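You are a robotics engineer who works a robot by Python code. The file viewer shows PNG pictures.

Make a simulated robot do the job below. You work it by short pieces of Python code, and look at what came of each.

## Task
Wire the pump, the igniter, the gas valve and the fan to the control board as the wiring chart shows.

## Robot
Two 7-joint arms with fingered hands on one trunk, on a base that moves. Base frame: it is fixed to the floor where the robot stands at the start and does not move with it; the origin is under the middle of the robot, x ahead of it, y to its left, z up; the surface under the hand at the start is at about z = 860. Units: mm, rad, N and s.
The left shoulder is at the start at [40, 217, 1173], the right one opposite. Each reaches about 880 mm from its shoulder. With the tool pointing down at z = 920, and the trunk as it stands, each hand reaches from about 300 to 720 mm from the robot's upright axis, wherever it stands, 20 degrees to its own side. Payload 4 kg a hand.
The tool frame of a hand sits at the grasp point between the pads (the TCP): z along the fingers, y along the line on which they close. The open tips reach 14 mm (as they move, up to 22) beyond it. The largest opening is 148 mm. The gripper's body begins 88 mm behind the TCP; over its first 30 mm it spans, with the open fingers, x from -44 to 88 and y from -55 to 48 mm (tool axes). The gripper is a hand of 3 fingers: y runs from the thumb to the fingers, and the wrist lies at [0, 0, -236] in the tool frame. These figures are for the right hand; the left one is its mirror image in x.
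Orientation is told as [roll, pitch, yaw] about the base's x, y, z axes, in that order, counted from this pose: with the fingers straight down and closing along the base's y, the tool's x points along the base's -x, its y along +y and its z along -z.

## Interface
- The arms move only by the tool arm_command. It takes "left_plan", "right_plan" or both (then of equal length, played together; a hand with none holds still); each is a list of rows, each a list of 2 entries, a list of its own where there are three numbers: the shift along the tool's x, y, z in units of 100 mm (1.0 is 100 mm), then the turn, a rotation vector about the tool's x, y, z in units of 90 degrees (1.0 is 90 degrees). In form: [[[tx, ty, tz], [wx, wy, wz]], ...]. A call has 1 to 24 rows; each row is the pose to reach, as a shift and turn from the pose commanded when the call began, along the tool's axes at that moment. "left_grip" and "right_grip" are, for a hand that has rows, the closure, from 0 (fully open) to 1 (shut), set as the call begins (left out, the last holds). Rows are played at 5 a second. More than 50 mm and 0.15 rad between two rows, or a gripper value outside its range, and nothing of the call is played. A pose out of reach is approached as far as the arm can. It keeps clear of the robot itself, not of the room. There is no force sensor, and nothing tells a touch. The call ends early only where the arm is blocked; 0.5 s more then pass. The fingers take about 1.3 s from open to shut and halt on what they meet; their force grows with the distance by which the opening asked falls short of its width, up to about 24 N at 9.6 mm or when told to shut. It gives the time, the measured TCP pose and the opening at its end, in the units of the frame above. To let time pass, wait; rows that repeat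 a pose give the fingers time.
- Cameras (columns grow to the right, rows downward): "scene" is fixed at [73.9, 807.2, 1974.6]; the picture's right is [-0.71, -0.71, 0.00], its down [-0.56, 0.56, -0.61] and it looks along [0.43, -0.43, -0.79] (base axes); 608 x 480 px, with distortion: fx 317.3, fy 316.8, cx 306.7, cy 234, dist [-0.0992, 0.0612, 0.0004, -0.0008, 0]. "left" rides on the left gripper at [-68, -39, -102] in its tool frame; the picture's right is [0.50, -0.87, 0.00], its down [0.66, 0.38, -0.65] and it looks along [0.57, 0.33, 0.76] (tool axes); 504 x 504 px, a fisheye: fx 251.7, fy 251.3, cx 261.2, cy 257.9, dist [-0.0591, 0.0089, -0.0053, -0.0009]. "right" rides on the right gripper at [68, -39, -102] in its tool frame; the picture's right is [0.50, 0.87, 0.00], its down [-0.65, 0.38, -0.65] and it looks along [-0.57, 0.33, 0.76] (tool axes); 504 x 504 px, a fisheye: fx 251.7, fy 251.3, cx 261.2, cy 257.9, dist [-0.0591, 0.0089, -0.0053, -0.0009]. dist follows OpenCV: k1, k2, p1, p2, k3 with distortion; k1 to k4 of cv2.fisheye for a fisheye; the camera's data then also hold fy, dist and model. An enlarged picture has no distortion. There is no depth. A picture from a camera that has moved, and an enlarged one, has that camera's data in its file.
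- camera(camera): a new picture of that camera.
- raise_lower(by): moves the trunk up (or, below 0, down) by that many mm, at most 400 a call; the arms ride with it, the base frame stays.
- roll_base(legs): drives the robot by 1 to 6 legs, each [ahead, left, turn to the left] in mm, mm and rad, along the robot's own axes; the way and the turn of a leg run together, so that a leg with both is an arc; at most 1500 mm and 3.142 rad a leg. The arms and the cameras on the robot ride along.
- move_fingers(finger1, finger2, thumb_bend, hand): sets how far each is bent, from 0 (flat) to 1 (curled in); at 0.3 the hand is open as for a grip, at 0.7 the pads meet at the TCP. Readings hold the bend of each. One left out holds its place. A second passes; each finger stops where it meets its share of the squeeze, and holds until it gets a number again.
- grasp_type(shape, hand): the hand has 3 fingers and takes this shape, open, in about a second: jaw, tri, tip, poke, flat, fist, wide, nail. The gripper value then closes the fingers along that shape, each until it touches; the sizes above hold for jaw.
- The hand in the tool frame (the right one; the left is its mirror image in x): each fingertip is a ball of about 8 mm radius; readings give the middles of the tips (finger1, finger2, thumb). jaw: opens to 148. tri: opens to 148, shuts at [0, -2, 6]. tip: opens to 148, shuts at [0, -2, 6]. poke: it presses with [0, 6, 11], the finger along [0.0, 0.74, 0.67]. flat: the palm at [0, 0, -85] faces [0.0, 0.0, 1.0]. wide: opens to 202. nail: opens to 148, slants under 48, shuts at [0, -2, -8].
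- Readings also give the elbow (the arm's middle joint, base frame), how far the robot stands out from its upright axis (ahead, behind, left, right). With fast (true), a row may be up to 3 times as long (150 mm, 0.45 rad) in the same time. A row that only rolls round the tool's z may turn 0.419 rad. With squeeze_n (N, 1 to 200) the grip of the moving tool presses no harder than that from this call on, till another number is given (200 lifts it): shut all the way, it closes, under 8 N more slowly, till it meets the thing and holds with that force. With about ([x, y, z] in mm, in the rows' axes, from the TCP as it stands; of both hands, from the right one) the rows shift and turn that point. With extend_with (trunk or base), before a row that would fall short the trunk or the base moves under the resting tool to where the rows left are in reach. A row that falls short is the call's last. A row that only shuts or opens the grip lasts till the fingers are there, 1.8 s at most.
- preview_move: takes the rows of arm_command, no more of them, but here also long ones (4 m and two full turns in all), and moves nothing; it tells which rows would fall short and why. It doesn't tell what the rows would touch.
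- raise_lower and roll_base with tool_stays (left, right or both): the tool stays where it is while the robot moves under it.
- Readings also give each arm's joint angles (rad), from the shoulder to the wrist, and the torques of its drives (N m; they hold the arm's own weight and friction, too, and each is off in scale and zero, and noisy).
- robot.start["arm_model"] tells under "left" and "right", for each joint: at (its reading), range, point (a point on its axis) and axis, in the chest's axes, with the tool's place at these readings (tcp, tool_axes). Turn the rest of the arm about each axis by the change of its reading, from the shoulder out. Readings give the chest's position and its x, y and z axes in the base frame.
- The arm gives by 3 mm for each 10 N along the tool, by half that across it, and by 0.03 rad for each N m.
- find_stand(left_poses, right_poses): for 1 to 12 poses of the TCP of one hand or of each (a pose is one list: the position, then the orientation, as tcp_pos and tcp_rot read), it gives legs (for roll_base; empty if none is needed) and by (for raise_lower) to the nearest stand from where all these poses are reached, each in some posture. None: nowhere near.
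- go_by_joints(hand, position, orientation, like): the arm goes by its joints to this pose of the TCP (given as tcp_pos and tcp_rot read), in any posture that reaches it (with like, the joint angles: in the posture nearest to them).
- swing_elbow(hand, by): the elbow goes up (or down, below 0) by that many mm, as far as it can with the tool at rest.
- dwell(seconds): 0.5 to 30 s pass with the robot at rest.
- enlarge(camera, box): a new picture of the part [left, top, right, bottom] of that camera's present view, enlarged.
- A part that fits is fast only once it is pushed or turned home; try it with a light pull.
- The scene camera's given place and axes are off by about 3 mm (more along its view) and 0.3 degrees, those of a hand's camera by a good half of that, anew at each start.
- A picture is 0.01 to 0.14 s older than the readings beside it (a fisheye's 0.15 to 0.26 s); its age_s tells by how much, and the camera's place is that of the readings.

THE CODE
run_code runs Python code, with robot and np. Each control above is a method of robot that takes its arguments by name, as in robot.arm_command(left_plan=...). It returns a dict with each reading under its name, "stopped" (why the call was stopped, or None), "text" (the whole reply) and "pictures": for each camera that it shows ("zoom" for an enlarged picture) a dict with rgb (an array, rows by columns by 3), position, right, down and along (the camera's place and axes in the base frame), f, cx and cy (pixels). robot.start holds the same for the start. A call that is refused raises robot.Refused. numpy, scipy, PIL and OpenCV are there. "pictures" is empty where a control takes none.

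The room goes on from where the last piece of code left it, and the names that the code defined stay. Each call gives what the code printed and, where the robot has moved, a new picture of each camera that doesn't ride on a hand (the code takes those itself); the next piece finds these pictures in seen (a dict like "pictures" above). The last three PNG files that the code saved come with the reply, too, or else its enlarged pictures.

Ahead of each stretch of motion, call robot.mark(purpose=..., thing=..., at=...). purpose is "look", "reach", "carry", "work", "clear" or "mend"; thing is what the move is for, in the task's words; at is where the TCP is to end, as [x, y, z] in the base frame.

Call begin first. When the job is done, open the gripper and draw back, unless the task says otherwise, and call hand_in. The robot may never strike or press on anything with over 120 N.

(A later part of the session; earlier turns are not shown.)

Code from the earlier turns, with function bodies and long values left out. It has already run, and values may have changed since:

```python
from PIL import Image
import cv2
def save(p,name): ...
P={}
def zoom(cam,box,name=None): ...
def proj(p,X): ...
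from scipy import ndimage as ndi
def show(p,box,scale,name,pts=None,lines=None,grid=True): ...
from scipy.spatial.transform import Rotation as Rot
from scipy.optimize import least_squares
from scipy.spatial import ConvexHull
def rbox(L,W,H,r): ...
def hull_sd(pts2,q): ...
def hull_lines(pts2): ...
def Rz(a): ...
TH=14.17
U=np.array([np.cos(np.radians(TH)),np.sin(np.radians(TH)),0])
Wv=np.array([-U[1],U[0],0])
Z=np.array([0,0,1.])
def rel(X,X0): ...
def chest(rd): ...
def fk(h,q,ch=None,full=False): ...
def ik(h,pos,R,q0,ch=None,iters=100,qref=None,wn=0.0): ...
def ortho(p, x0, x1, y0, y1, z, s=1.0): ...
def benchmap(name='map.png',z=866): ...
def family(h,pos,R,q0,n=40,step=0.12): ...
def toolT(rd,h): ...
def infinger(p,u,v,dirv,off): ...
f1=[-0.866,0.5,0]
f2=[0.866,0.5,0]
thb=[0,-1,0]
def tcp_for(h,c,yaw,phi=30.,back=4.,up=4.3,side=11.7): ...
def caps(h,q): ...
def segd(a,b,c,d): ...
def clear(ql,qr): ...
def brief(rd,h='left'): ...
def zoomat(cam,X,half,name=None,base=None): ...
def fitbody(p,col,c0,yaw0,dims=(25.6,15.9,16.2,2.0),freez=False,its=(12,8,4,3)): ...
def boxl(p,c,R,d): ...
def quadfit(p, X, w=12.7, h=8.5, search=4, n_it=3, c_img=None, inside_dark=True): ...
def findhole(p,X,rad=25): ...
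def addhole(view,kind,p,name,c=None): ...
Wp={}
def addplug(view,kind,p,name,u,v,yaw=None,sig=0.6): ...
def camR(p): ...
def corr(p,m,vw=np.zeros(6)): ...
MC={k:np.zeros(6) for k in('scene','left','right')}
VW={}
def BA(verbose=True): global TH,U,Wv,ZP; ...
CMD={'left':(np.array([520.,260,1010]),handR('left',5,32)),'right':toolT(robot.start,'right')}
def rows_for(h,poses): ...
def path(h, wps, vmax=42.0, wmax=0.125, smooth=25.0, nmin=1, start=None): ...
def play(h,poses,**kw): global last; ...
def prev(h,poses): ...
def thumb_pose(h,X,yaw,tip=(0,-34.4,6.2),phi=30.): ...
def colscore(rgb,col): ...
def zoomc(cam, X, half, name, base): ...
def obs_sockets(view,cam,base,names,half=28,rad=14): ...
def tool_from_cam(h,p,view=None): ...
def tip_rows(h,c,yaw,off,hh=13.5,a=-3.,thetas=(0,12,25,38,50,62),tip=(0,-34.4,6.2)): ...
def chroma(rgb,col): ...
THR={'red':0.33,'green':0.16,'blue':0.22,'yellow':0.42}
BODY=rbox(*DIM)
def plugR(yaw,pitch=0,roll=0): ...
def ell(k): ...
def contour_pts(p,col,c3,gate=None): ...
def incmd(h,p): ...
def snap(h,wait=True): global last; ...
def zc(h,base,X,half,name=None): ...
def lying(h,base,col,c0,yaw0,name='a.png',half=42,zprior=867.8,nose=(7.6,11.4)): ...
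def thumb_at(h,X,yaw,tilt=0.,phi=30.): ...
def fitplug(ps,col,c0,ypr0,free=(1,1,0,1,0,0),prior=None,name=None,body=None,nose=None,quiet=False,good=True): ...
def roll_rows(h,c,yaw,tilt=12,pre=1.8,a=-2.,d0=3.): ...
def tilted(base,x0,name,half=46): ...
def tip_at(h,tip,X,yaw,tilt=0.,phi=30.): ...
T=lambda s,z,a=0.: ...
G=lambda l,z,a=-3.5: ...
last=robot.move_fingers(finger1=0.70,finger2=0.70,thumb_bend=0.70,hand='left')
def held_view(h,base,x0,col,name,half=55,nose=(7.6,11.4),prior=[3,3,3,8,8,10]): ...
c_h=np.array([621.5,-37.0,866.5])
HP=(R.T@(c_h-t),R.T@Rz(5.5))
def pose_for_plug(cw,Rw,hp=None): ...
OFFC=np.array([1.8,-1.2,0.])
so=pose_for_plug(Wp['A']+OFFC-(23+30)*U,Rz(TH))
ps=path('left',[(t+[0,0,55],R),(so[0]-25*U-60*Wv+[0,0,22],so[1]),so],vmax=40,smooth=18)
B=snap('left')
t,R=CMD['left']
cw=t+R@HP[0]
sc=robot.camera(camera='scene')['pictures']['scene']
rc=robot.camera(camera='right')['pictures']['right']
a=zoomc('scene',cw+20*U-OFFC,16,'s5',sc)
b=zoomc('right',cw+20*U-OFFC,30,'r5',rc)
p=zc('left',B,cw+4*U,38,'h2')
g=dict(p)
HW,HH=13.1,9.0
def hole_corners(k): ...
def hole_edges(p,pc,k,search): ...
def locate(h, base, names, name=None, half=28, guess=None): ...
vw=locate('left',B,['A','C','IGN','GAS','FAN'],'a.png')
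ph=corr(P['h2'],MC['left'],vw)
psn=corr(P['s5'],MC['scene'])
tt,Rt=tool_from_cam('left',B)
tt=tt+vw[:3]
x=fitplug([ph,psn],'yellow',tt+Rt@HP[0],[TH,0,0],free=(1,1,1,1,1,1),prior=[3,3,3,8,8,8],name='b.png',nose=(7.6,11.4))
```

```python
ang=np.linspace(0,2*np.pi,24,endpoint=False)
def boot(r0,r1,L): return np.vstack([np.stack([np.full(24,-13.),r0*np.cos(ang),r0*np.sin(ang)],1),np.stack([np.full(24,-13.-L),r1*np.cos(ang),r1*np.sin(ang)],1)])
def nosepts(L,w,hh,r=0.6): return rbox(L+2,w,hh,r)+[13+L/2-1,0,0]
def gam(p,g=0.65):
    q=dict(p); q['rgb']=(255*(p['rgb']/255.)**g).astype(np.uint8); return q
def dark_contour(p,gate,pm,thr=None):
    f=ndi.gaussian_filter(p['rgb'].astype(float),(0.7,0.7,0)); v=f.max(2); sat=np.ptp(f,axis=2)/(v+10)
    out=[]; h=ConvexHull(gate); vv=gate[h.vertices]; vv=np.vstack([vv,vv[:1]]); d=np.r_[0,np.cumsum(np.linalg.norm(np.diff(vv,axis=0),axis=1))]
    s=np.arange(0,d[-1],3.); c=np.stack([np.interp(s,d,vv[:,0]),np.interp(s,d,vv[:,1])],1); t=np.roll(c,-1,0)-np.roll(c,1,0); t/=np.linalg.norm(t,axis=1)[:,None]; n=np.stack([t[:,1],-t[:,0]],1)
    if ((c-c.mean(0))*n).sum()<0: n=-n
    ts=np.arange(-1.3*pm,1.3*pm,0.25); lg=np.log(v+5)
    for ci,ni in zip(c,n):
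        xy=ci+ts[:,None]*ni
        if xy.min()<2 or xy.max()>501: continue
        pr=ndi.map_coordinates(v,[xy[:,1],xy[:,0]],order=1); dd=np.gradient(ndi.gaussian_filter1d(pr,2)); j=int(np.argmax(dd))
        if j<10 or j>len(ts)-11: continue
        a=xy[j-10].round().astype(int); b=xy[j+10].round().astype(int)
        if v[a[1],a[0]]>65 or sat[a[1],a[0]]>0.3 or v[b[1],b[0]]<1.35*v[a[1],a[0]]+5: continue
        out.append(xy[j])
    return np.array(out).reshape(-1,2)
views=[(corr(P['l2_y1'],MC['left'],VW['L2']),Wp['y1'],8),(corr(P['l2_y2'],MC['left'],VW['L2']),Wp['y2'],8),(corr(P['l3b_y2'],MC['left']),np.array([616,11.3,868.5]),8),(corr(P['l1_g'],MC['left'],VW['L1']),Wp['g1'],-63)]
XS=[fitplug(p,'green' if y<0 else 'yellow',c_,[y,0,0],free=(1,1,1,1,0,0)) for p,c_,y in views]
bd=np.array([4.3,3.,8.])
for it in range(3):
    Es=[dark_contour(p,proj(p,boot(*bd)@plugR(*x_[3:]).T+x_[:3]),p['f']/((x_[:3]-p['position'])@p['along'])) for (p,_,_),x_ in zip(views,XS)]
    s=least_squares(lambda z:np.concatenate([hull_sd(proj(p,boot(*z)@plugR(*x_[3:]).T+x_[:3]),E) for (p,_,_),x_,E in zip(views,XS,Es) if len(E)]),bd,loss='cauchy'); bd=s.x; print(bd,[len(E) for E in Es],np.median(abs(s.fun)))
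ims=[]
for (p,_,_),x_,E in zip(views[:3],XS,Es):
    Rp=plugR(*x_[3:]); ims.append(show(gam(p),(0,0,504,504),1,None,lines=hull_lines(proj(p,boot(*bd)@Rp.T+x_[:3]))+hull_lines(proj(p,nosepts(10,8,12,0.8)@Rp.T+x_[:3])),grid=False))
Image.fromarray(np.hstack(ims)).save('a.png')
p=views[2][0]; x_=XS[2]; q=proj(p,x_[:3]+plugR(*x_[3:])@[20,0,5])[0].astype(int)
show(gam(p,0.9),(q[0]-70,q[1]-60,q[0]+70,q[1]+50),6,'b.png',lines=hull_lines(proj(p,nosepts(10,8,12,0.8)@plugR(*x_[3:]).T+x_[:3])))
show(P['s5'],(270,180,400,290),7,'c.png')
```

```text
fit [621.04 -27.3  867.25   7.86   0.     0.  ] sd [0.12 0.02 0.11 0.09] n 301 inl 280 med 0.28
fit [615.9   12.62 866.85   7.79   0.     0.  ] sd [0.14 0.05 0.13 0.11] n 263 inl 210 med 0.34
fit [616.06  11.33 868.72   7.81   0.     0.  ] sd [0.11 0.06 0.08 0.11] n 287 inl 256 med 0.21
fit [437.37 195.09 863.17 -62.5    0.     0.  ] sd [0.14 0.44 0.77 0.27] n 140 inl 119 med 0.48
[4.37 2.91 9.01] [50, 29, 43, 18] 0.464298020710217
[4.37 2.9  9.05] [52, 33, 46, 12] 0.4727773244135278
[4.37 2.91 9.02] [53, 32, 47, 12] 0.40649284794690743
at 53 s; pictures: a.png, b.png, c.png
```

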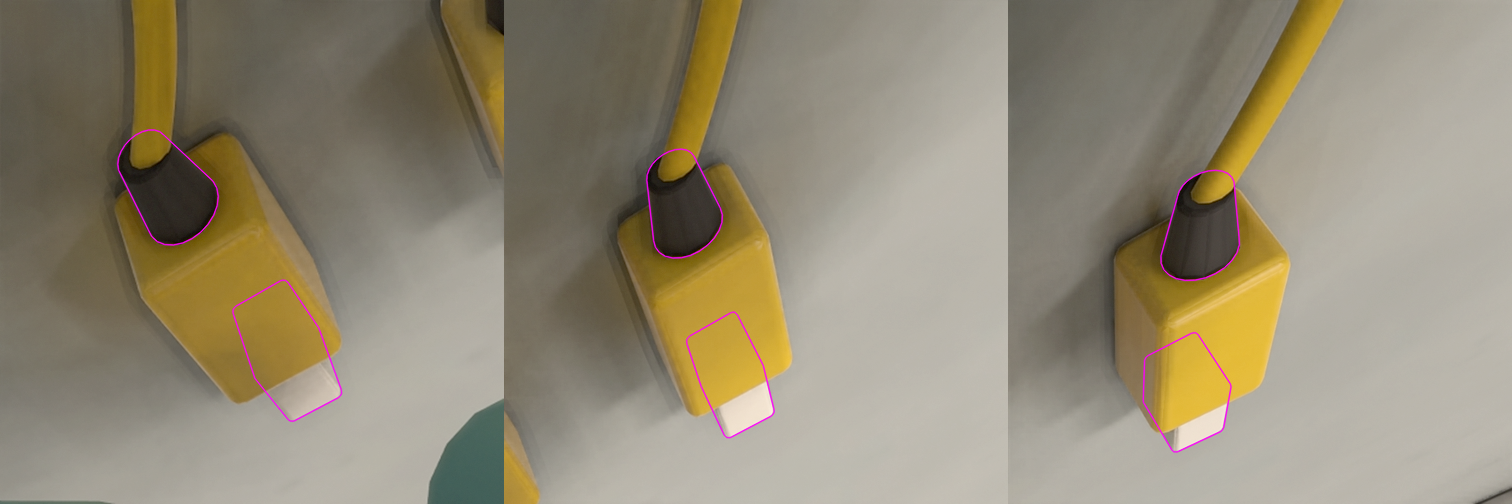

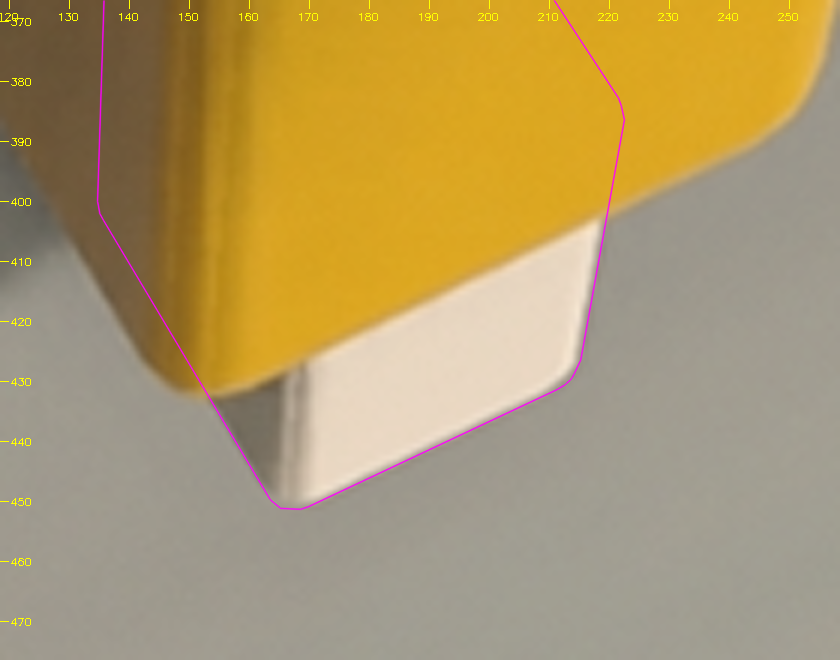

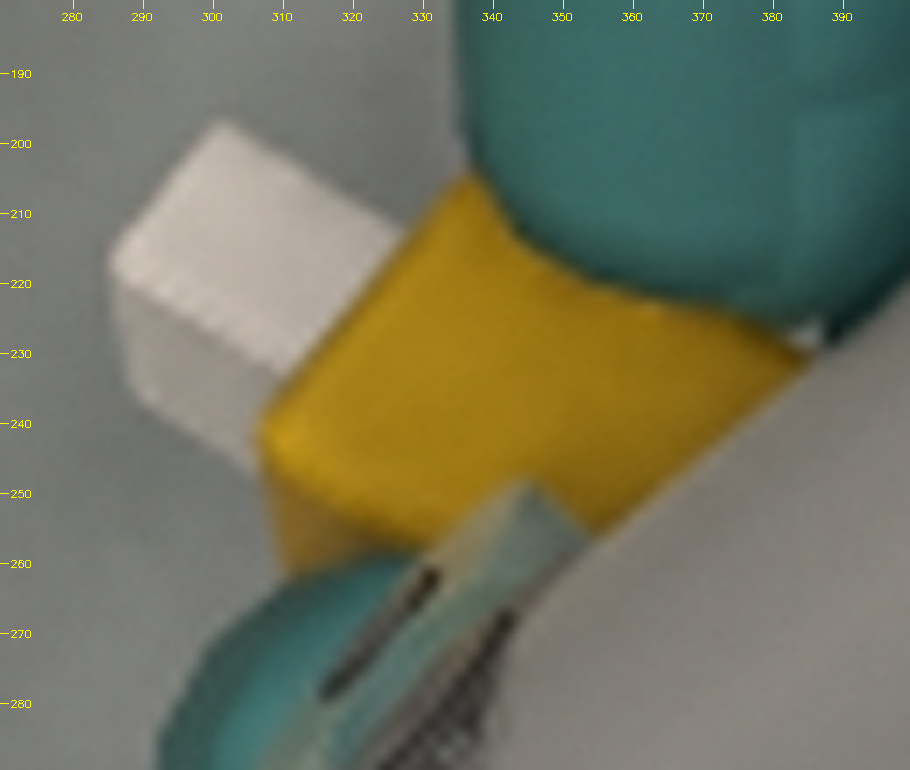

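```python
NOSE=nosepts(9.9,7.9,11.9,0.8); BOOT=boot(4.37,2.91,9.02)
def snap_poly(p,poly,search=2.5,step=3.):
    f=ndi.gaussian_filter(p['rgb'].astype(float),(0.7,0.7,0)); poly=np.array(poly,float); out=[]; ts=np.arange(-search-1,search+1.01,0.25)
    for a,b in zip(poly[:-1],poly[1:]):
        L=np.linalg.norm(b-a); t_=(b-a)/L; n=np.array([t_[1],-t_[0]])
        for s in np.arange(step/2,L,step):
            xy=a+t_*s+ts[:,None]*n
            pr=np.stack([np.mean([ndi.map_coordinates(f[...,ch],[xy[:,1]+o*t_[1],xy[:,0]+o*t_[0]],order=1) for o in(-1,0,1)],0) for ch in range(3)],1)
            d=np.linalg.norm(np.gradient(ndi.gaussian_filter1d(pr,2,axis=0),axis=0),axis=1); j=4+int(np.argmax(d[4:-4]))
            if j<=4 or j>=len(ts)-5: continue
            out.append(xy[j])
    return np.array(out).reshape(-1,2)
def fit_feats(feats,x0,name=None,prior=[4,4,4,10,10,10],shift=True):
    # feats: (picture, model points, image points)
    pics=[]
    for p,_,_ in feats:
        if not any(p is q for q in pics): pics.append(p)
    def res(z,raw=False):
        Rp=plugR(*z[3:6]); r=[]
        for p,M,E in feats:
            pm=p['f']/((z[:3]-p['position'])@p['along']); i=[p is q for q in pics].index(True)
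            sh=z[4+2*i:6+2*i]*pm if i else 0
            r.append(hull_sd(proj(p,M@Rp.T+z[:3])+sh,E)/max(0.6,0.09*pm))
        r=np.concatenate(r)
        if raw: return r
        return np.r_[np.sign(r)*fs*np.sqrt(np.log1p((r/fs)**2))*0.5,(z[:6]-x0)/prior,z[6:]/0.2]
    z=np.r_[x0,np.zeros(2*(len(pics)-1))]
    for fs in (20,4,1.5): s=least_squares(res,z); z=s.x
    r=res(z,True); sd=np.sqrt(np.diag(np.linalg.inv(s.jac.T@s.jac))); x=z[:6]
    print('fit',x,'sd',sd[:6],'sh',z[6:],'n',len(r),'med',np.median(abs(r)).round(2),'out',(abs(r)>2.5).sum())
    if name:
        ims=[]; Rp=plugR(*x[3:])
        for p in pics:
            H,W=p['rgb'].shape[:2]; ls=[]
            for M in {id(M):M for q,M,E in feats}.values(): ls+=hull_lines(proj(p,M@Rp.T+x[:3]))
            im=show(gam(p,0.8),(0,0,W,H),1,None,lines=ls,grid=False)
            for q,M,E in feats:
                if q is p:
                    for u,v in E: im[int(round(v)),int(round(u))]=(0,255,255)
            ims.append(np.pad(im,((0,504-H),(0,0),(0,0))))
        Image.fromarray(np.hstack(ims)).save(name)
    return x
cat=lambda p,polys,**k:np.vstack([snap_poly(p,q,**k) for q in polys])
feats=[(ph,BODY,cat(ph,[[(77,170),(84,165),(93,159)],[(182,106),(205,93),(218,86),(228,86),(238,92),(245,101),(260,127),(280,168)],[(360,323),(371,334),(371,341),(364,348),(350,356),(300,383),(252,408)]])),
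(ph,NOSE,cat(ph,[[(277,400),(290,414)],[(300,415),(352,388)],[(357,376),(351,363)]])),
(ph,BOOT,dark_contour(ph,np.array([(96,140),(102,122),(118,111),(175,122),(200,138),(222,163),(226,198),(210,227),(178,243),(147,241),(125,218),(105,180)],float),14)),
(psn,BODY,cat(psn,[[(335,204),(309,236),(306,241),(309,258)]],search=2,step=2)),
(psn,NOSE,cat(psn,[[(325,211),(303,197)],[(299,198),(286,214)],[(285,220),(288,234)],[(291,238),(304,246)]],search=2,step=2))]
x=fit_feats(feats,np.r_[tt+Rt@HP[0],TH,0,0],'a.png'); print(rel(x[:3],Wp['A']), 'nose tip',rel(x[:3]+23*plugR(*x[3:])[:,0],Wp['A']))
x_h=fit_feats(feats[:3],np.r_[tt+Rt@HP[0],TH,0,0]); print('hand only: nose tip',rel(x_h[:3]+23*plugR(*x_h[3:])[:,0],Wp['A']))
print('tips in plug frame',(np.array(last['left_fingertips'])@Rt.T+tt-x[:3])@plugR(*x[3:]))
```

```text
fit [622.22 349.77 914.67   9.17  -0.55  -6.09] sd [0.2  0.04 0.11 0.15 0.13 0.35] sh [0.04 0.3 ] n 271 med 0.52 out 8
[-51.08  -1.53   0.52] nose tip [-28.17  -3.55   0.74]
fit [622.5  349.74 914.52   9.09  -0.71  -6.06] sd [0.29 0.04 0.16 0.18 0.15 0.37] sh [] n 200 med 0.41 out 8
hand only: nose tip [-27.91  -3.68   0.65]
tips in plug frame [[ -8.88 -13.07   1.91]
 [  3.62 -13.02   8.44]
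 [ -2.6   14.28   3.29]]
at 53 s; pictures: a.png
```

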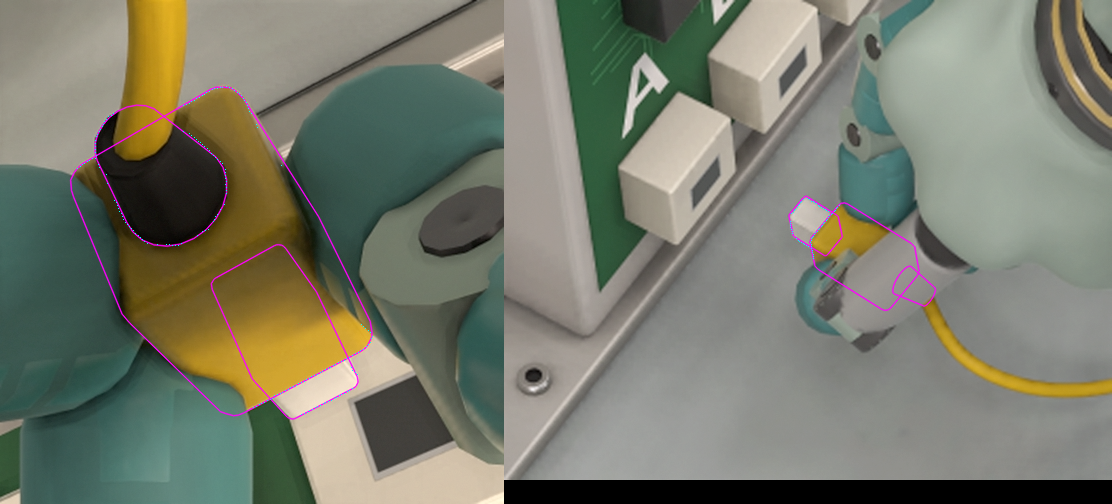

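```python
def set_hp(h,x,vw,base):
    global HP,OFFC,DR
    tt,Rt=tool_from_cam(h,base); tt=tt+vw[:3]; Rt=Rot.from_rotvec(vw[3:]*1e-3).as_matrix()@Rt
    HP=(Rt.T@(x[:3]-tt),Rt.T@plugR(*x[3:])); OFFC=CMD[h][0]-tt; DR=CMD[h][1]@Rt.T
def goal(k,depth,roll,dw=0.,dz=0.):
    # depth: nose tip past the mouth (mm)
    t,R=pose_for_plug(Wp[k]+(depth-23)*U+dw*Wv+dz*Z,plugR(TH,0,roll)); return t+OFFC,DR@R
set_hp('left',x,vw,B); print(HP,OFFC)
def finger_chain(dirv,r):
    dirv=np.array(dirv,float); k=(r-10.7)/(34.4-10.7)
    return [np.r_[dirv[:2]*a,b] for a,b in [(r,6),(26.3+k*13.9,-11.3-k*6.2),(41.3+k*15.4,-40.5-k*4.7),(40,-95)]]
def hand_spheres(thumb_r=26):
    Sx=[]
    for d,r in((f1,9),(f2,9),(thb,thumb_r)):
        ch=finger_chain(d,r)
        for a,b in zip(ch[:-1],ch[1:]):
            for s in np.linspace(0,1,5): Sx.append(np.r_[a+(b-a)*s,10.5])
        Sx.append(np.r_[np.array(d)[:2]*33,-108,23])
    Sx+= [[0,0,-122,40],[0,0,-160,42],[0,0,-200,48],[0,0,-236,58],[-70,-41,-112,22]]
    return np.array(Sx,float)
qcur=np.array(last['left_joint angles'])
for k in ['A','IGN','F','GAS','D','FAN','C','PUMP']:
    t,R=goal(k,10,-90); Sx=hand_spheres(); Wd=Sx[:,:3]@R.T+t
    q,e,er=ik('left',t,R,np.array([1.0,0.9,-1.2,1.2,1.0,-1.2,-1.0]))
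    print(k,t,'axis',R[:,2],'lowest',(Wd[:,2]-Sx[:,3]).min().round(1),np.argmin(Wd[:,2]-Sx[:,3]),'front',((Wd-Wp[k])@U+Sx[:,3]).max().round(1),'q',q,round(e,1),fk('left',q,None,True)[2][[3,5]].round().tolist())
t,R=goal('A',10,-90); Wd=Sx[:,:3]@R.T+t; print((Wd[:,2]-Sx[:,3]).round())
```

```text
(array([ 0.14, -8.79, 13.38]), array([[ 0.87,  0.01,  0.5 ],
       [ 0.08, -0.99, -0.11],
       [ 0.49,  0.13, -0.86]])) [ 1.66 -0.35 -0.36]
A [652.   369.   924.24] axis [ 0.69 -0.72 -0.13] lowest 868.6 41 front 7.7 q [ 0.69  0.86 -0.59  1.    2.78 -1.06 -1.3 ] 0.0 [[220.0, 483.0, 999.0], [490.0, 538.0, 955.0]]
IGN [618.81 499.99 924.22] axis [ 0.69 -0.72 -0.13] lowest 868.6 41 front 7.7 q [ 0.89  0.83 -0.4   0.35  2.84 -1.76 -1.21] 13.4 [[257.0, 478.0, 1036.0], [454.0, 660.0, 957.0]]
F [706.09 155.38 924.24] axis [ 0.69 -0.72 -0.13] lowest 868.6 41 front 7.7 q [ 0.73  0.55 -0.64  1.25  2.11 -0.61 -1.  ] 0.0 [[274.0, 393.0, 953.0], [544.0, 324.0, 955.0]]
GAS [741.68  14.76 924.24] axis [ 0.69 -0.72 -0.13] lowest 868.6 41 front 7.7 q [ 0.83  0.25 -0.69  1.09  1.76 -0.5  -0.86] 0.0 [[321.0, 288.0, 950.0], [580.0, 184.0, 955.0]]
D [684.46 240.83 924.24] axis [ 0.69 -0.72 -0.13] lowest 868.6 41 front 7.7 q [ 0.69  0.7  -0.61  1.22  2.4  -0.73 -1.16] 0.0 [[245.0, 440.0, 969.0], [523.0, 410.0, 955.0]]
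FAN [ 783.44 -150.15  924.21] axis [ 0.69 -0.72 -0.13] lowest 868.6 41 front 7.7 q [ 1.05 -0.31 -0.17  0.34  1.75 -0.54 -1.52] 19.2 [[358.0, 101.0, 1030.0], [611.0, 8.0, 957.0]]
C [673.64 283.55 924.24] axis [ 0.69 -0.72 -0.13] lowest 868.6 41 front 7.7 q [ 0.68  0.77 -0.6   1.18  2.54 -0.82 -1.22] 0.0 [[234.0, 458.0, 978.0], [512.0, 452.0, 955.0]]
PUMP [579.51 655.26 924.21] axis [ 0.69 -0.72 -0.13] lowest 868.6 41 front 7.7 q [ 0.96  0.93  0.23  0.12  2.73 -2.71 -0.61] 161.5 [[233.0, 513.0, 1077.0], [371.0, 737.0, 983.0]]
[918. 920. 923. 925. 928. 928. 931. 934. 936. 939. 939. 941. 943. 945. 946. 932. 917. 920. 922. 925. 927. 927. 930. 933. 936. 938. 938. 940. 942. 944. 945.
 931. 887. 886. 884. 882. 881. 881. 878. 875. 872. 869. 869. 873. 877. 882. 886. 883. 900. 903. 902. 897. 877.]
at 53 s; pictures: none, as the robot has not moved
```

```python
def fam2(h,pos,R,q0,ch=None,n=30,step=0.12):
    q,e,er=ik(h,pos,R,q0,ch)
    if e>1: return []
    out=[q]
    for sg in (1,-1):
        qq=q.copy(); pv=None
        for i in range(n):
            p,Rt,pts,axs=fk(h,qq,ch,True); J=np.vstack([np.cross(axs,p-pts).T/300,axs.T]); nv=np.linalg.svd(J)[2][-1]
            if pv is None: nv=nv*np.sign(nv[2])*sg
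            elif nv@pv<0: nv=-nv
            pv=nv; q2,e,er=ik(h,pos,R,qq+step*nv,ch)
            if e>0.5 or np.linalg.norm(q2-qq)<0.02: break
            qq=q2; out.append(qq) if sg>0 else out.insert(0,qq)
    return out
c0,Rc0=chest(last)
for dz in (0,-80):
  for k in ['A','IGN','F','FAN']:
    t,R=goal(k,10,-90); ch=(c0+[0,0,dz],Rc0); F=fam2('left',t,R,np.array([0.7,0.7,-0.6,1.1,2.4,-0.8,-1.2]),ch,n=10,step=0.3); print(dz,k)
    for q in F[::2]: print('   ',q,fk('left',q,ch,True)[2][3].round())
ps=path('left',[pose_for_plug(Wp['A']-51*U+[0,0,4],plugR(TH,0,r)) for r in (-20,-45,-70)]+[goal('A',-22,-90)],smooth=10)
print(len(ps)); print(robot.preview_move(left_plan=rows_for('left',ps))['text'])
q=qcur.copy()
for t,R in ps:
    q,e,er=ik('left',t,R,q); print(q,round(e,1),fk('left',q,None,True)[2][3].round())
```

```text
0 A
    [ 0.71  0.88 -0.65  1.    2.83 -1.04 -1.34] [ 220.  487. 1004.]
    [ 0.62  0.75 -0.27  1.    2.5  -1.2  -1.12] [222. 460. 970.]
    [ 0.6   0.59  0.11  1.    2.2  -1.45 -0.94] [237. 421. 943.]
    [ 0.66  0.41  0.49  1.    1.95 -1.76 -0.81] [265. 374. 932.]
    [ 0.79  0.26  0.87  1.    1.73 -2.1  -0.72] [302. 332. 945.]
    [ 0.97  0.16  1.27  1.    1.48 -2.41 -0.71] [340. 304. 981.]
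0 IGN
0 F
    [ 0.94  0.69 -1.15  1.25  2.84 -0.37 -1.57] [ 291.  428. 1010.]
    [ 0.88  0.67 -1.02  1.25  2.6  -0.41 -1.37] [286. 422. 996.]
    [ 0.77  0.59 -0.74  1.25  2.22 -0.55 -1.08] [276. 402. 964.]
    [ 0.66  0.44 -0.39  1.25  1.91 -0.8  -0.88] [269. 362. 928.]
    [ 0.61  0.23 -0.01  1.25  1.7  -1.12 -0.79] [271. 301. 903.]
    [ 0.66  0.01  0.37  1.25  1.52 -1.47 -0.78] [286. 230. 903.]
    [ 0.78 -0.19  0.78  1.25  1.34 -1.79 -0.82] [313. 170. 934.]
    [ 0.98 -0.31  1.21  1.25  1.12 -2.03 -0.94] [343. 133. 984.]
0 FAN
-80 A
    [ 0.84  1.02 -0.79  1.18  2.84 -0.92 -1.21] [212. 516. 972.]
    [ 0.73  0.94 -0.52  1.18  2.61 -1.02 -1.05] [214. 502. 944.]
    [ 0.65  0.78 -0.14  1.18  2.32 -1.24 -0.83] [224. 469. 904.]
    [ 0.66  0.58  0.22  1.18  2.09 -1.55 -0.65] [250. 421. 874.]
    [ 0.75  0.38  0.56  1.18  1.91 -1.93 -0.51] [287. 367. 869.]
    [ 0.9   0.22  0.92  1.18  1.77 -2.32 -0.41] [329. 319. 892.]
    [ 1.1   0.12  1.28  1.18  1.63 -2.71 -0.34] [366. 288. 940.]
-80 IGN
    [ 0.88  0.95 -0.44  0.64  2.84 -1.6  -1.06] [230. 507. 976.]
    [ 0.84  0.85 -0.01  0.64  2.51 -1.76 -0.91] [243. 490. 957.]
    [ 0.88  0.73  0.4   0.64  2.19 -1.98 -0.78] [264. 468. 947.]
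    [ 0.97  0.62  0.81  0.64  1.88 -2.23 -0.68] [289. 446. 952.]
    [ 1.11  0.55  1.21  0.64  1.54 -2.47 -0.64] [312. 430. 972.]
    [ 1.25  0.53  1.59  0.64  1.13 -2.58 -0.71] [ 327.  426. 1001.]
-80 F
    [ 1.17  0.79 -1.35  1.4   2.84 -0.24 -1.43] [301. 455. 994.]
    [ 1.08  0.77 -1.19  1.4   2.46 -0.3  -1.09] [296. 450. 973.]
    [ 0.94  0.71 -0.92  1.4   2.09 -0.44 -0.78] [289. 437. 939.]
    [ 0.79  0.58 -0.56  1.4   1.83 -0.71 -0.59] [284. 402. 893.]
    [ 0.7   0.36 -0.18  1.4   1.66 -1.05 -0.51] [285. 342. 852.]
    [ 0.7   0.12  0.19  1.4   1.54 -1.43 -0.5 ] [298. 264. 838.]
    [ 0.8  -0.12  0.57  1.4   1.41 -1.79 -0.54] [320. 189. 859.]
    [ 0.97 -0.3   0.98  1.4   1.24 -2.08 -0.63] [346. 133. 909.]
-80 FAN
    [ 1.29 -0.04 -1.42  0.65  2.84 -0.13 -1.51] [392. 172. 999.]
    [ 1.27 -0.05 -1.34  0.65  2.53 -0.15 -1.27] [390. 171. 993.]
    [ 1.21 -0.06 -1.15  0.65  2.07 -0.21 -0.96] [386. 166. 980.]
    [ 1.13 -0.12 -0.81  0.65  1.66 -0.36 -0.8 ] [376. 151. 961.]
    [ 1.06 -0.23 -0.37  0.65  1.34 -0.56 -0.83] [363. 123. 946.]
    [ 1.04 -0.36  0.1   0.65  1.08 -0.74 -0.96] [352.  90. 947.]
14
every row is in reach
left fingertips at the last pose, as now bent (base frame): [[620.0, 352.0, 927.0], [630.0, 361.0, 926.0], [626.0, 355.0, 900.0]]
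[ 1.32  0.92 -1.34  1.7   1.46 -1.56 -0.04] 0.0 [ 281.  489. 1122.]
[ 1.31  0.95 -1.31  1.69  1.48 -1.49 -0.05] 0.0 [ 272.  497. 1121.]
[ 1.28  0.99 -1.27  1.69  1.5  -1.39 -0.07] 0.0 [ 260.  506. 1119.]
[ 1.23  1.03 -1.23  1.68  1.54 -1.26 -0.14] 0.0 [ 245.  515. 1114.]
[ 1.18  1.07 -1.19  1.66  1.59 -1.13 -0.23] 0.0 [ 231.  524. 1110.]
[ 1.12  1.1  -1.15  1.63  1.66 -1.   -0.34] 0.0 [ 218.  530. 1105.]
[ 1.06  1.13 -1.11  1.6   1.77 -0.88 -0.48] 0.0 [ 207.  535. 1099.]
[ 0.99  1.14 -1.06  1.56  1.92 -0.79 -0.64] 0.0 [ 197.  537. 1091.]
[ 0.91  1.14 -0.99  1.51  2.11 -0.73 -0.82] 0.0 [ 190.  538. 1080.]
[ 0.81  1.13 -0.9   1.46  2.31 -0.72 -1.  ] 0.0 [ 184.  536. 1066.]
[ 0.71  1.09 -0.8   1.39  2.5  -0.75 -1.16] 0.0 [ 181.  530. 1047.]
[ 0.64  1.03 -0.7   1.31  2.66 -0.82 -1.27] 0.0 [ 182.  520. 1026.]
[ 0.59  0.98 -0.63  1.24  2.77 -0.89 -1.33] 0.0 [ 183.  510. 1009.]
[ 0.58  0.96 -0.6   1.2   2.82 -0.93 -1.35] 0.0 [ 185.  505. 1001.]
at 53 s; pictures: scene
```

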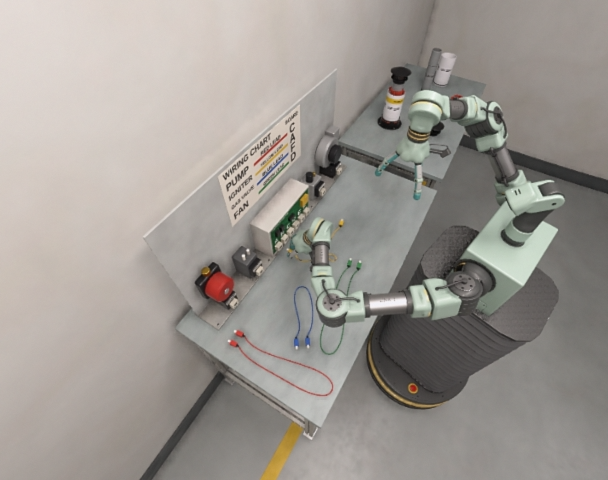

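```python
def gpose(k,depth,roll,dz=0.,dw=0.): return goal(k,depth,roll,dw,dz)
ps=path('left',[gpose('A',-28,-25,3),gpose('A',-28,-50,6),gpose('A',-26,-72,6),gpose('A',-20,-90,0)],smooth=10); print(len(ps))
robot.mark(purpose='carry',thing='yellow lead plug: turn it to match board socket A',at=list(map(float,goal('A',10,-90)[0])))
play('left',ps[:9]); brief(last)
if last['left_elbow'][2]>975:
    play('left',ps[9:]); 
B=snap('left'); brief(last); save(B,'b.png')
sc=robot.camera(camera='scene')['pictures']['scene']; save(zoom('scene',[240,190,400,350]),'a.png')
```

```text
14
None t 55.8 [618.3, 353.2, 934.4] [1.001, 0.226, -2.421] q [0.899, 1.136, -0.969, 1.522, 2.086, -0.744, -0.784] elb [190.3, 539.3, 1077.0] tips [[-8.3, 3.3, 6.5], [6.5, 2.9, 5.2], [-1.5, -23.2, 10.9]] tq [13.42, 8.25, 7.8, 1.54, 0.3, 0.69, -0.13] chest [4.3, 3.0, 1175.0]
None t 57.8 [622.3, 361.7, 924.7] [1.441, -0.011, -2.377] q [0.527, 0.913, -0.452, 1.218, 2.677, -0.97, -1.241] elb [180.9, 497.5, 983.4] tips [[-8.3, 3.3, 6.5], [6.5, 2.9, 5.2], [-1.5, -23.2, 10.9]] tq [13.86, 10.44, 5.92, 3.24, 0.52, 0.36, -0.08] chest [4.9, 2.1, 1172.9]
at 58 s; pictures: scene, b.png, a.png
```

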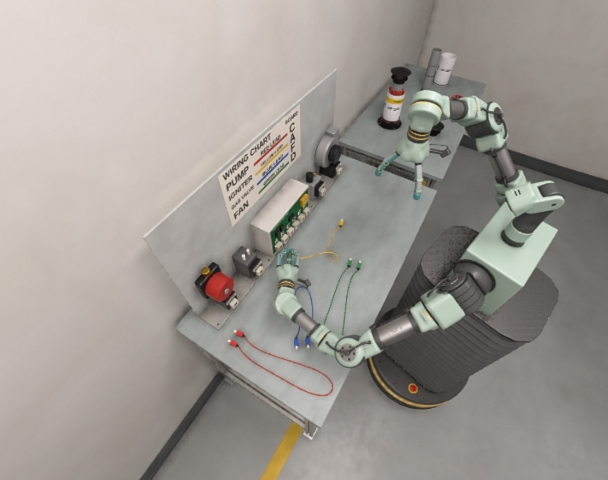

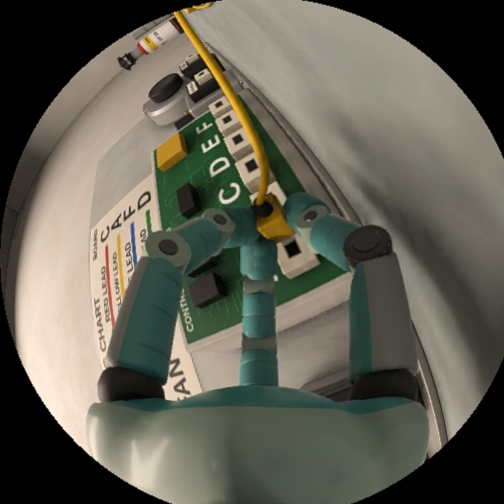

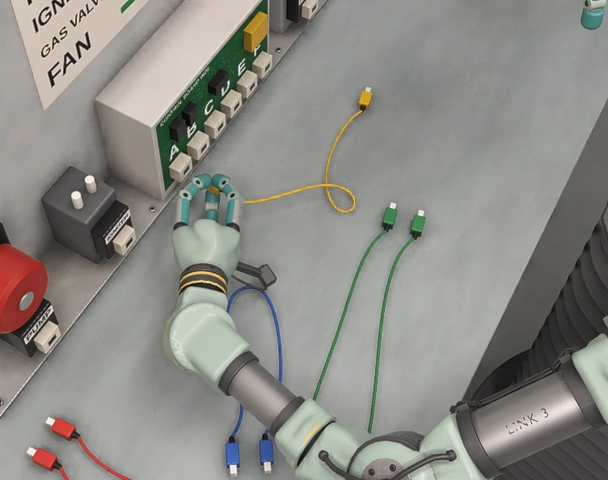

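```python
vw=locate('left',B,['A','C','D','E','F'],'a.png')
tt,Rt=tool_from_cam('left',B); tt=tt+vw[:3]; print('true - cmd',tt-CMD['left'][0],Rot.from_matrix(Rt@CMD['left'][1].T).as_rotvec()*1e3)
p=zc('left',B,CMD['left'][0]+CMD['left'][1]@(HP[0]+4*HP[1][:,0]),38,'h2'); ph=corr(p,MC['left'],vw)
cw=tt+Rt@HP[0]; Rw=Rt@HP[1]
show(gam(p),(0,0,504,504),2,'b.png',lines=sum([hull_lines(proj(ph,M@Rw.T+cw)) for M in (BODY,NOSE,BOOT)],[]))
sc=robot.camera(camera='scene')['pictures']['scene']; rc=robot.camera(camera='right')['pictures']['right']
a=zoomc('scene',cw+15*U,14,'s5',sc); b=zoomc('right',cw+15*U,24,'r5',rc)
Image.fromarray(np.hstack([np.pad(a['rgb'],((0,24),(0,0),(0,0))),b['rgb']])).save('c.png')
```

```text
locate [-0.19  0.64 -0.99  0.53  0.62 -1.5 ] sd [0.29 0.1  0.32 0.56 1.88 0.8 ] {'A': 31, 'C': 48, 'D': 48, 'E': 48, 'F': 48} med 0.52
true - cmd [-2.02  0.83 -1.51] [ 0.94 -2.21  1.22]
at 58 s; pictures: a.png, b.png, c.png
```

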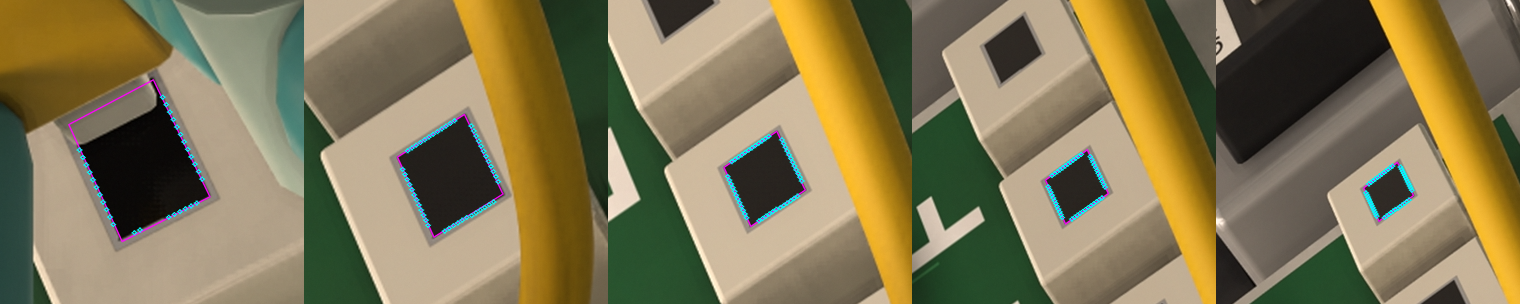

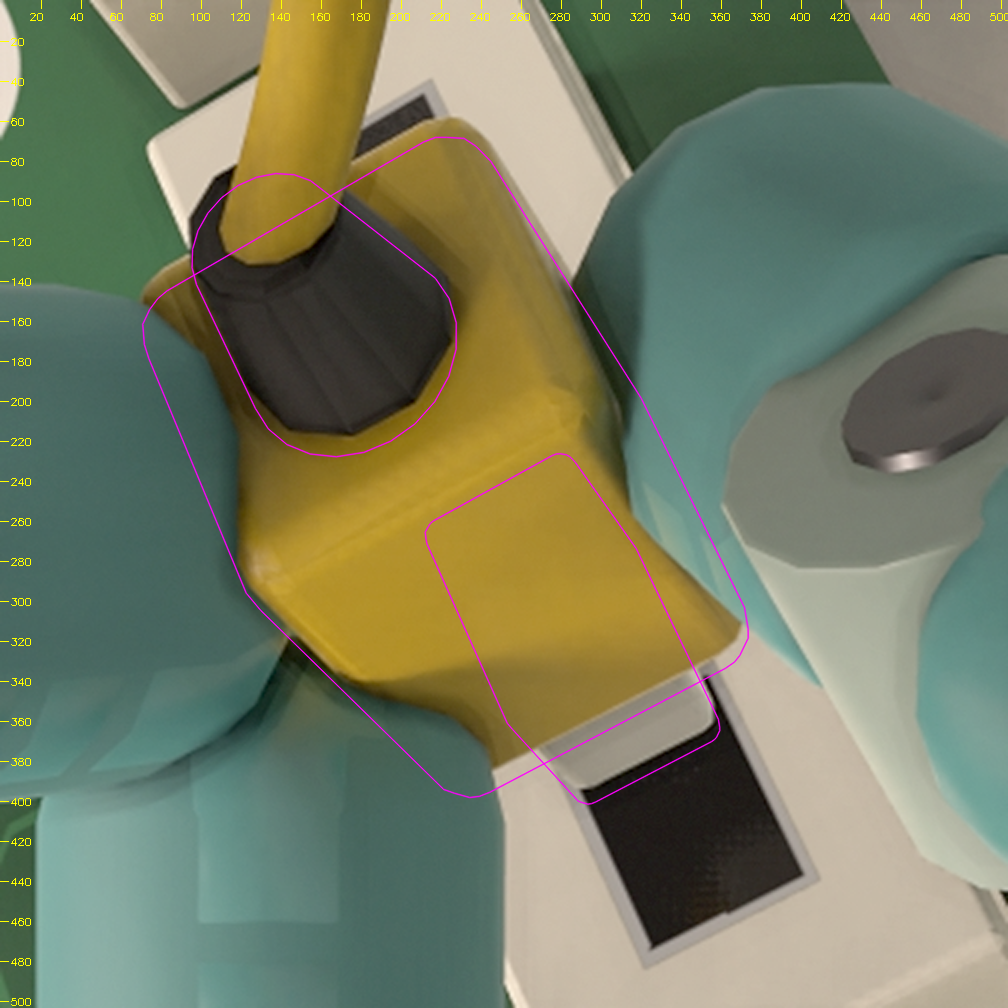

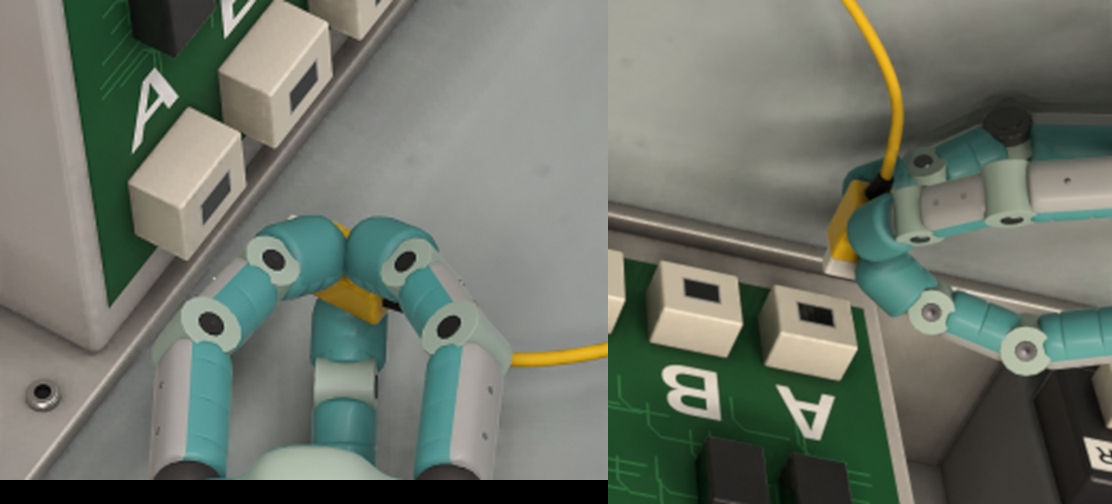

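```python
def teal_mask(rgb):
    f=ndi.gaussian_filter(rgb.astype(float),(1.2,1.2,0)); R,G,B_=f[...,0],f[...,1],f[...,2]; v=f.max(2)+6
    m=((G-R)/v>0.10)&((B_-R)/v>0.04)&(abs(G-B_)/v<0.16)
    return cv2.morphologyEx(m.astype(np.uint8),cv2.MORPH_OPEN,ell(7))>0
def hull_samples(q,step):
    h=ConvexHull(q); v=q[h.vertices]; v=np.vstack([v,v[:1]]); d=np.r_[0,np.cumsum(np.linalg.norm(np.diff(v,axis=0),axis=1))]
    s=np.arange(0,d[-1],step); c=np.stack([np.interp(s,d,v[:,0]),np.interp(s,d,v[:,1])],1); t=np.roll(c,-1,0)-np.roll(c,1,0); t/=np.linalg.norm(t,axis=1)[:,None]; n=np.stack([t[:,1],-t[:,0]],1)
    if ((c-c.mean(0))*n).sum()<0: n=-n
    return c,n
def auto_feats(p,x,col,smm,parts='bnt'):
    key=id(p['rgb'])
    if auto_feats.cache.get('k')!=(key,col):
        f=ndi.gaussian_filter(p['rgb'].astype(float),(0.7,0.7,0)); tm=teal_mask(p['rgb'])
        auto_feats.cache=dict(k=(key,col),f=f,td=ndi.distance_transform_edt(~tm),ch=chroma(p['rgb'],col),keep=p['rgb'])
    C=auto_feats.cache; f,td,ch=C['f'],C['td'],C['ch']; H,W=ch.shape
    Rp=plugR(*x[3:]); pm=p['f']/((x[:3]-p['position'])@p['along']); qs={k:proj(p,M@Rp.T+x[:3]) for k,M in(('b',BODY),('n',NOSE),('t',BOOT))}
    rear=(p['position']-x[:3])@Rp[:,0]<-13
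    out=[]; sr=max(smm*pm,2.5); ts=np.arange(-sr-4,sr+4.01,0.25); o=int(np.clip(0.35*pm,2.5,4)*4)
    for k,M in(('b',BODY),('n',NOSE),('t',BOOT)):
        if k not in parts: continue
        c,n=hull_samples(qs[k],max(2,pm/4)); E=[]
        ok=np.ones(len(c),bool)
        if k=='n' or (k=='t' and not rear): ok&=hull_sd(qs['b'],c)>0.4*pm
        if k=='b': ok&=hull_sd(qs['t'],c)>0.5*pm
        for ci,ni in zip(c[ok],n[ok]):
            xy=ci+ts[:,None]*ni
            if xy.min()<1 or xy[:,0].max()>W-2 or xy[:,1].max()>H-2: continue
            pr=np.stack([ndi.map_coordinates(f[...,j],[xy[:,1],xy[:,0]],order=1) for j in range(3)],1); cr=ndi.map_coordinates(ch,[xy[:,1],xy[:,0]],order=1)
            d=np.linalg.norm(np.gradient(ndi.gaussian_filter1d(pr,2,axis=0),axis=0),axis=1); v=pr.max(1); sat=np.ptp(pr,axis=1)/(v+10)
            J=[j for j in range(16,len(ts)-16) if d[j]>=d[j-1] and d[j]>d[j+1] and d[j]>0.9]
            if k=='b': J=[j for j in J if cr[j-o]>THR[col]*0.8 and cr[j+o]<THR[col]*0.7]
            if k=='t': J=[j for j in J if v[j-o]<70 and sat[j-o]<0.3 and v[j+o]>1.3*v[j-o]+5]
            if k=='n': J=[j for j in J if v[j-o]>75 and sat[j-o]<0.27]
            if not J: continue
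            j=max(J,key=lambda j:d[j]**0.5*np.exp(-0.5*(ts[j]/(0.7*sr))**2)); u,vv=xy[j]
            if td[int(round(vv)),int(round(u))]<max(0.9*pm,4): continue
            E.append(xy[j])
        if len(E)>2: out.append((p,M,np.array(E)))
    return out
auto_feats.cache={}
def fit_auto(ps,col,x0,name=None,sched=(1.6,0.8,0.4),prior=[3,3,3,6,6,6],parts='bnt'):
    import io,contextlib
    x=np.array(x0,float)
    for i,smm in enumerate(sched):
        F=sum([auto_feats(p,x,col,smm,parts if i else parts.replace('n','')) for p in ps],[])
        if i<len(sched)-1:
            with contextlib.redirect_stdout(io.StringIO()): x=fit_feats(F,x,None,prior)
        else: x=fit_feats(F,x,name,prior); print('   pts',[len(e) for _,_,e in F])
    return x
def ypr(R): return Rot.from_matrix(R).as_euler('ZYX',degrees=True)
x=fit_auto([ph],'yellow',np.r_[cw,ypr(Rw)],'a.png')
def report(x,k): print('nose tip',rel(x[:3]+23*plugR(*x[3:])[:,0],Wp[k]),'yaw',round(x[3]-TH,2),'pitch',round(x[4],2),'roll',round(x[5],2))
report(x,'A')
x2=fit_auto([ph,corr(P['r5'],MC['right'],VW['R0'])],'yellow',x,'b.png'); report(x2,'A')
```

```text
fit [628.72 353.12 912.07  14.08  -0.33 -89.4 ] sd [0.25 0.07 0.03 0.13 0.1  0.3 ] sh [] n 273 med 0.57 out 10
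   pts [112, 42, 119]
nose tip [-20.95   0.06  -1.96] yaw -0.13 pitch -0.33 roll -89.4
fit [628.91 353.06 912.09  14.16  -0.32 -89.36] sd [0.2  0.06 0.03 0.11 0.1  0.3 ] sh [-0.06  0.07] n 290 med 0.68 out 18
   pts [112, 43, 119, 16]
nose tip [-20.78  -0.01  -1.94] yaw -0.05 pitch -0.32 roll -89.36
at 58 s; pictures: a.png, b.png
```

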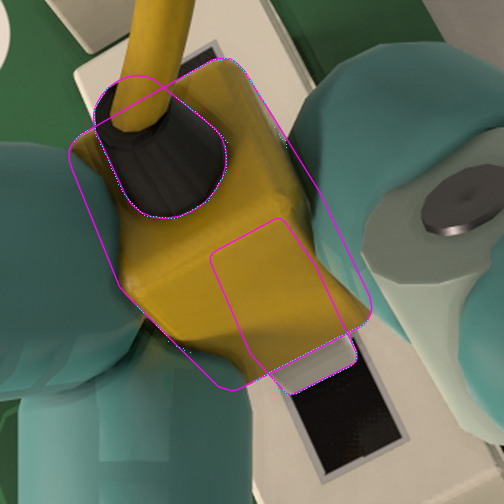

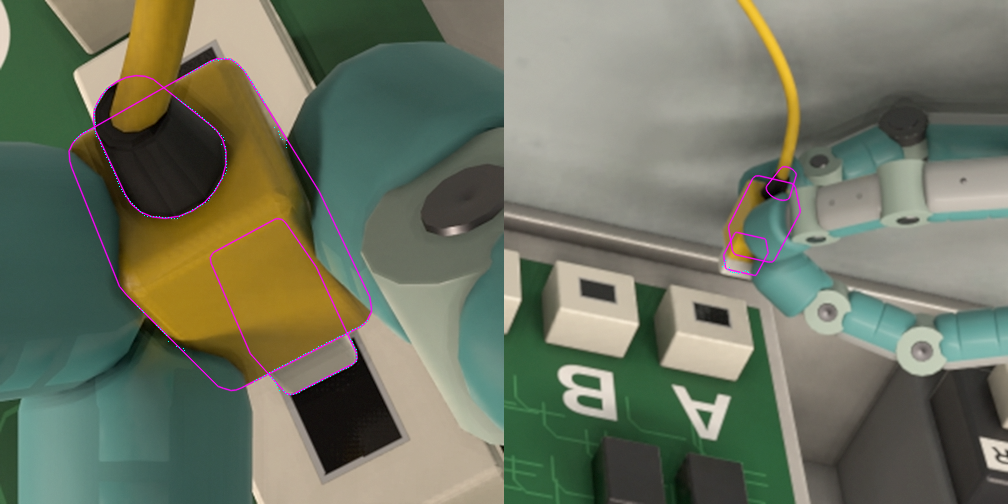

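```python
def measure(k,col,names,name='a.png',wait=True,extra=None):
    global B,vw,ph,x
    B=snap('left',wait); vw=locate('left',B,names)
    tt,Rt=tool_from_cam('left',B); tt=tt+vw[:3]
    p=zc('left',B,CMD['left'][0]+CMD['left'][1]@(HP[0]+4*HP[1][:,0]),42,'h2'); ph=corr(p,MC['left'],vw)
    x=fit_auto([ph],col,np.r_[tt+Rt@HP[0],ypr(Rt@HP[1])],name); report(x,k)
    print('true-cmd',rel(tt,CMD['left'][0]),'plug in hand',Rt.T@(x[:3]-tt),'was',HP[0],'tq',last['left_joint torques'],'elbow',last['left_elbow'])
    return x
set_hp('left',x,vw,B)
robot.mark(purpose='carry',thing='yellow lead plug into board socket A',at=list(map(float,goal('A',10,-90)[0])))
play('left',[goal('A',d,-90,dz=z) for d,z in[(-16,-0.8),(-9,0),(-4.5,0),(-3,0)]])
x=measure('A','yellow',['A','B','C','D','E','F'])
```

```text
locate [-1.79  2.32 -1.16  1.57  0.92  0.92] sd [0.27 0.08 0.29 0.59 1.89 0.8 ] {'A': 15, 'B': 21, 'C': 48, 'D': 48, 'E': 48, 'F': 48} med 0.45
fit [646.7  357.26 914.14  14.2    0.11 -89.13] sd [0.25 0.07 0.03 0.12 0.1  0.28] sh [] n 281 med 0.58 out 5
   pts [120, 43, 118]
nose tip [-2.51 -0.29 -0.06] yaw -0.01 pitch 0.11 roll -89.13
true-cmd [-1.66  0.89 -1.42] plug in hand [-0.27 -9.04 13.57] was [-0.71 -9.   13.44] tq [13.92, 10.26, 5.6, 3.75, 0.64, 0.46, -0.11] elbow [202.5, 480.0, 974.5]
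at 59 s; pictures: scene, a.png
```

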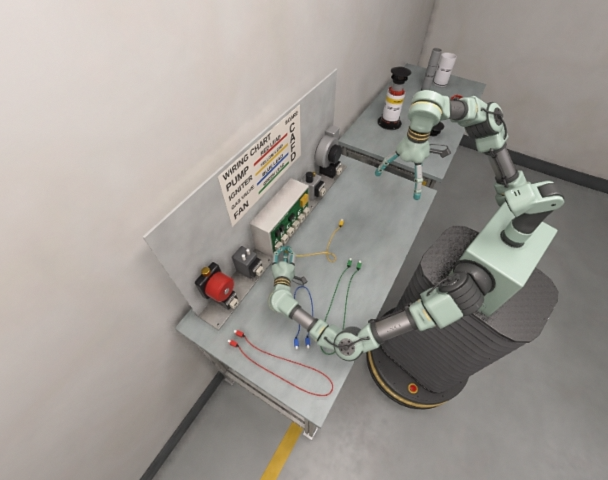

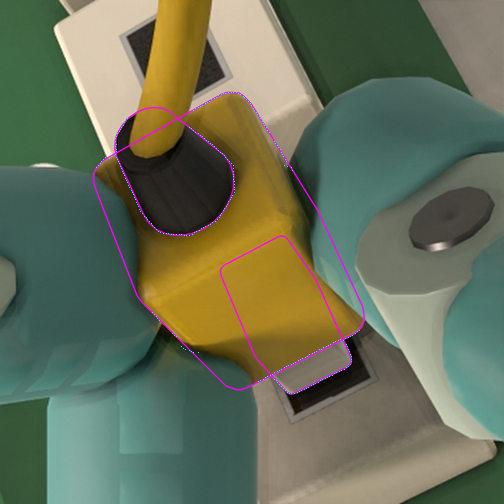

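```python
set_hp('left',x,vw,B)
robot.mark(purpose='work',thing='yellow lead plug into board socket A',at=list(map(float,goal('A',10,-90)[0])))
play('left',[goal('A',d,-90) for d in(-1,1,3,5,7)])
x=measure('A','yellow',['C','D','E','F','B']); brief(last)
```

```text
locate [-0.92  1.55 -2.18  1.24  0.94 -0.53] sd [0.47 0.09 0.28 0.61 1.89 1.13] {'C': 48, 'D': 48, 'E': 48, 'F': 48, 'B': 24} med 0.36
fit [652.71 359.12 914.62  12.94   0.9  -90.85] sd [0.27 0.08 0.04 0.15 0.13 0.31] sh [] n 255 med 0.44 out 1
   pts [129, 4, 122]
nose tip [ 3.77 -0.46  0.1 ] yaw -1.27 pitch 0.9 roll -90.85
true-cmd [-2.12  0.94 -3.24] plug in hand [-2.65 -6.99 12.  ] was [-0.29 -9.02 13.59] tq [16.86, 9.83, 6.13, 4.51, 0.88, 0.93, -0.06] elbow [212.6, 467.4, 970.4]
None t 61.5 [649.3, 368.9, 924.8] [1.458, -0.032, -2.38] q [0.6, 0.782, -0.304, 1.045, 2.548, -1.162, -1.124] elb [212.6, 467.4, 970.4] tips [[-9.3, 4.1, 5.9], [6.2, 5.5, 5.7], [0.2, -23.2, 9.4]] tq [16.86, 9.83, 6.13, 4.51, 0.88, 0.93, -0.06] chest [4.6, 3.2, 1171.5]
at 62 s; pictures: scene, a.png
```

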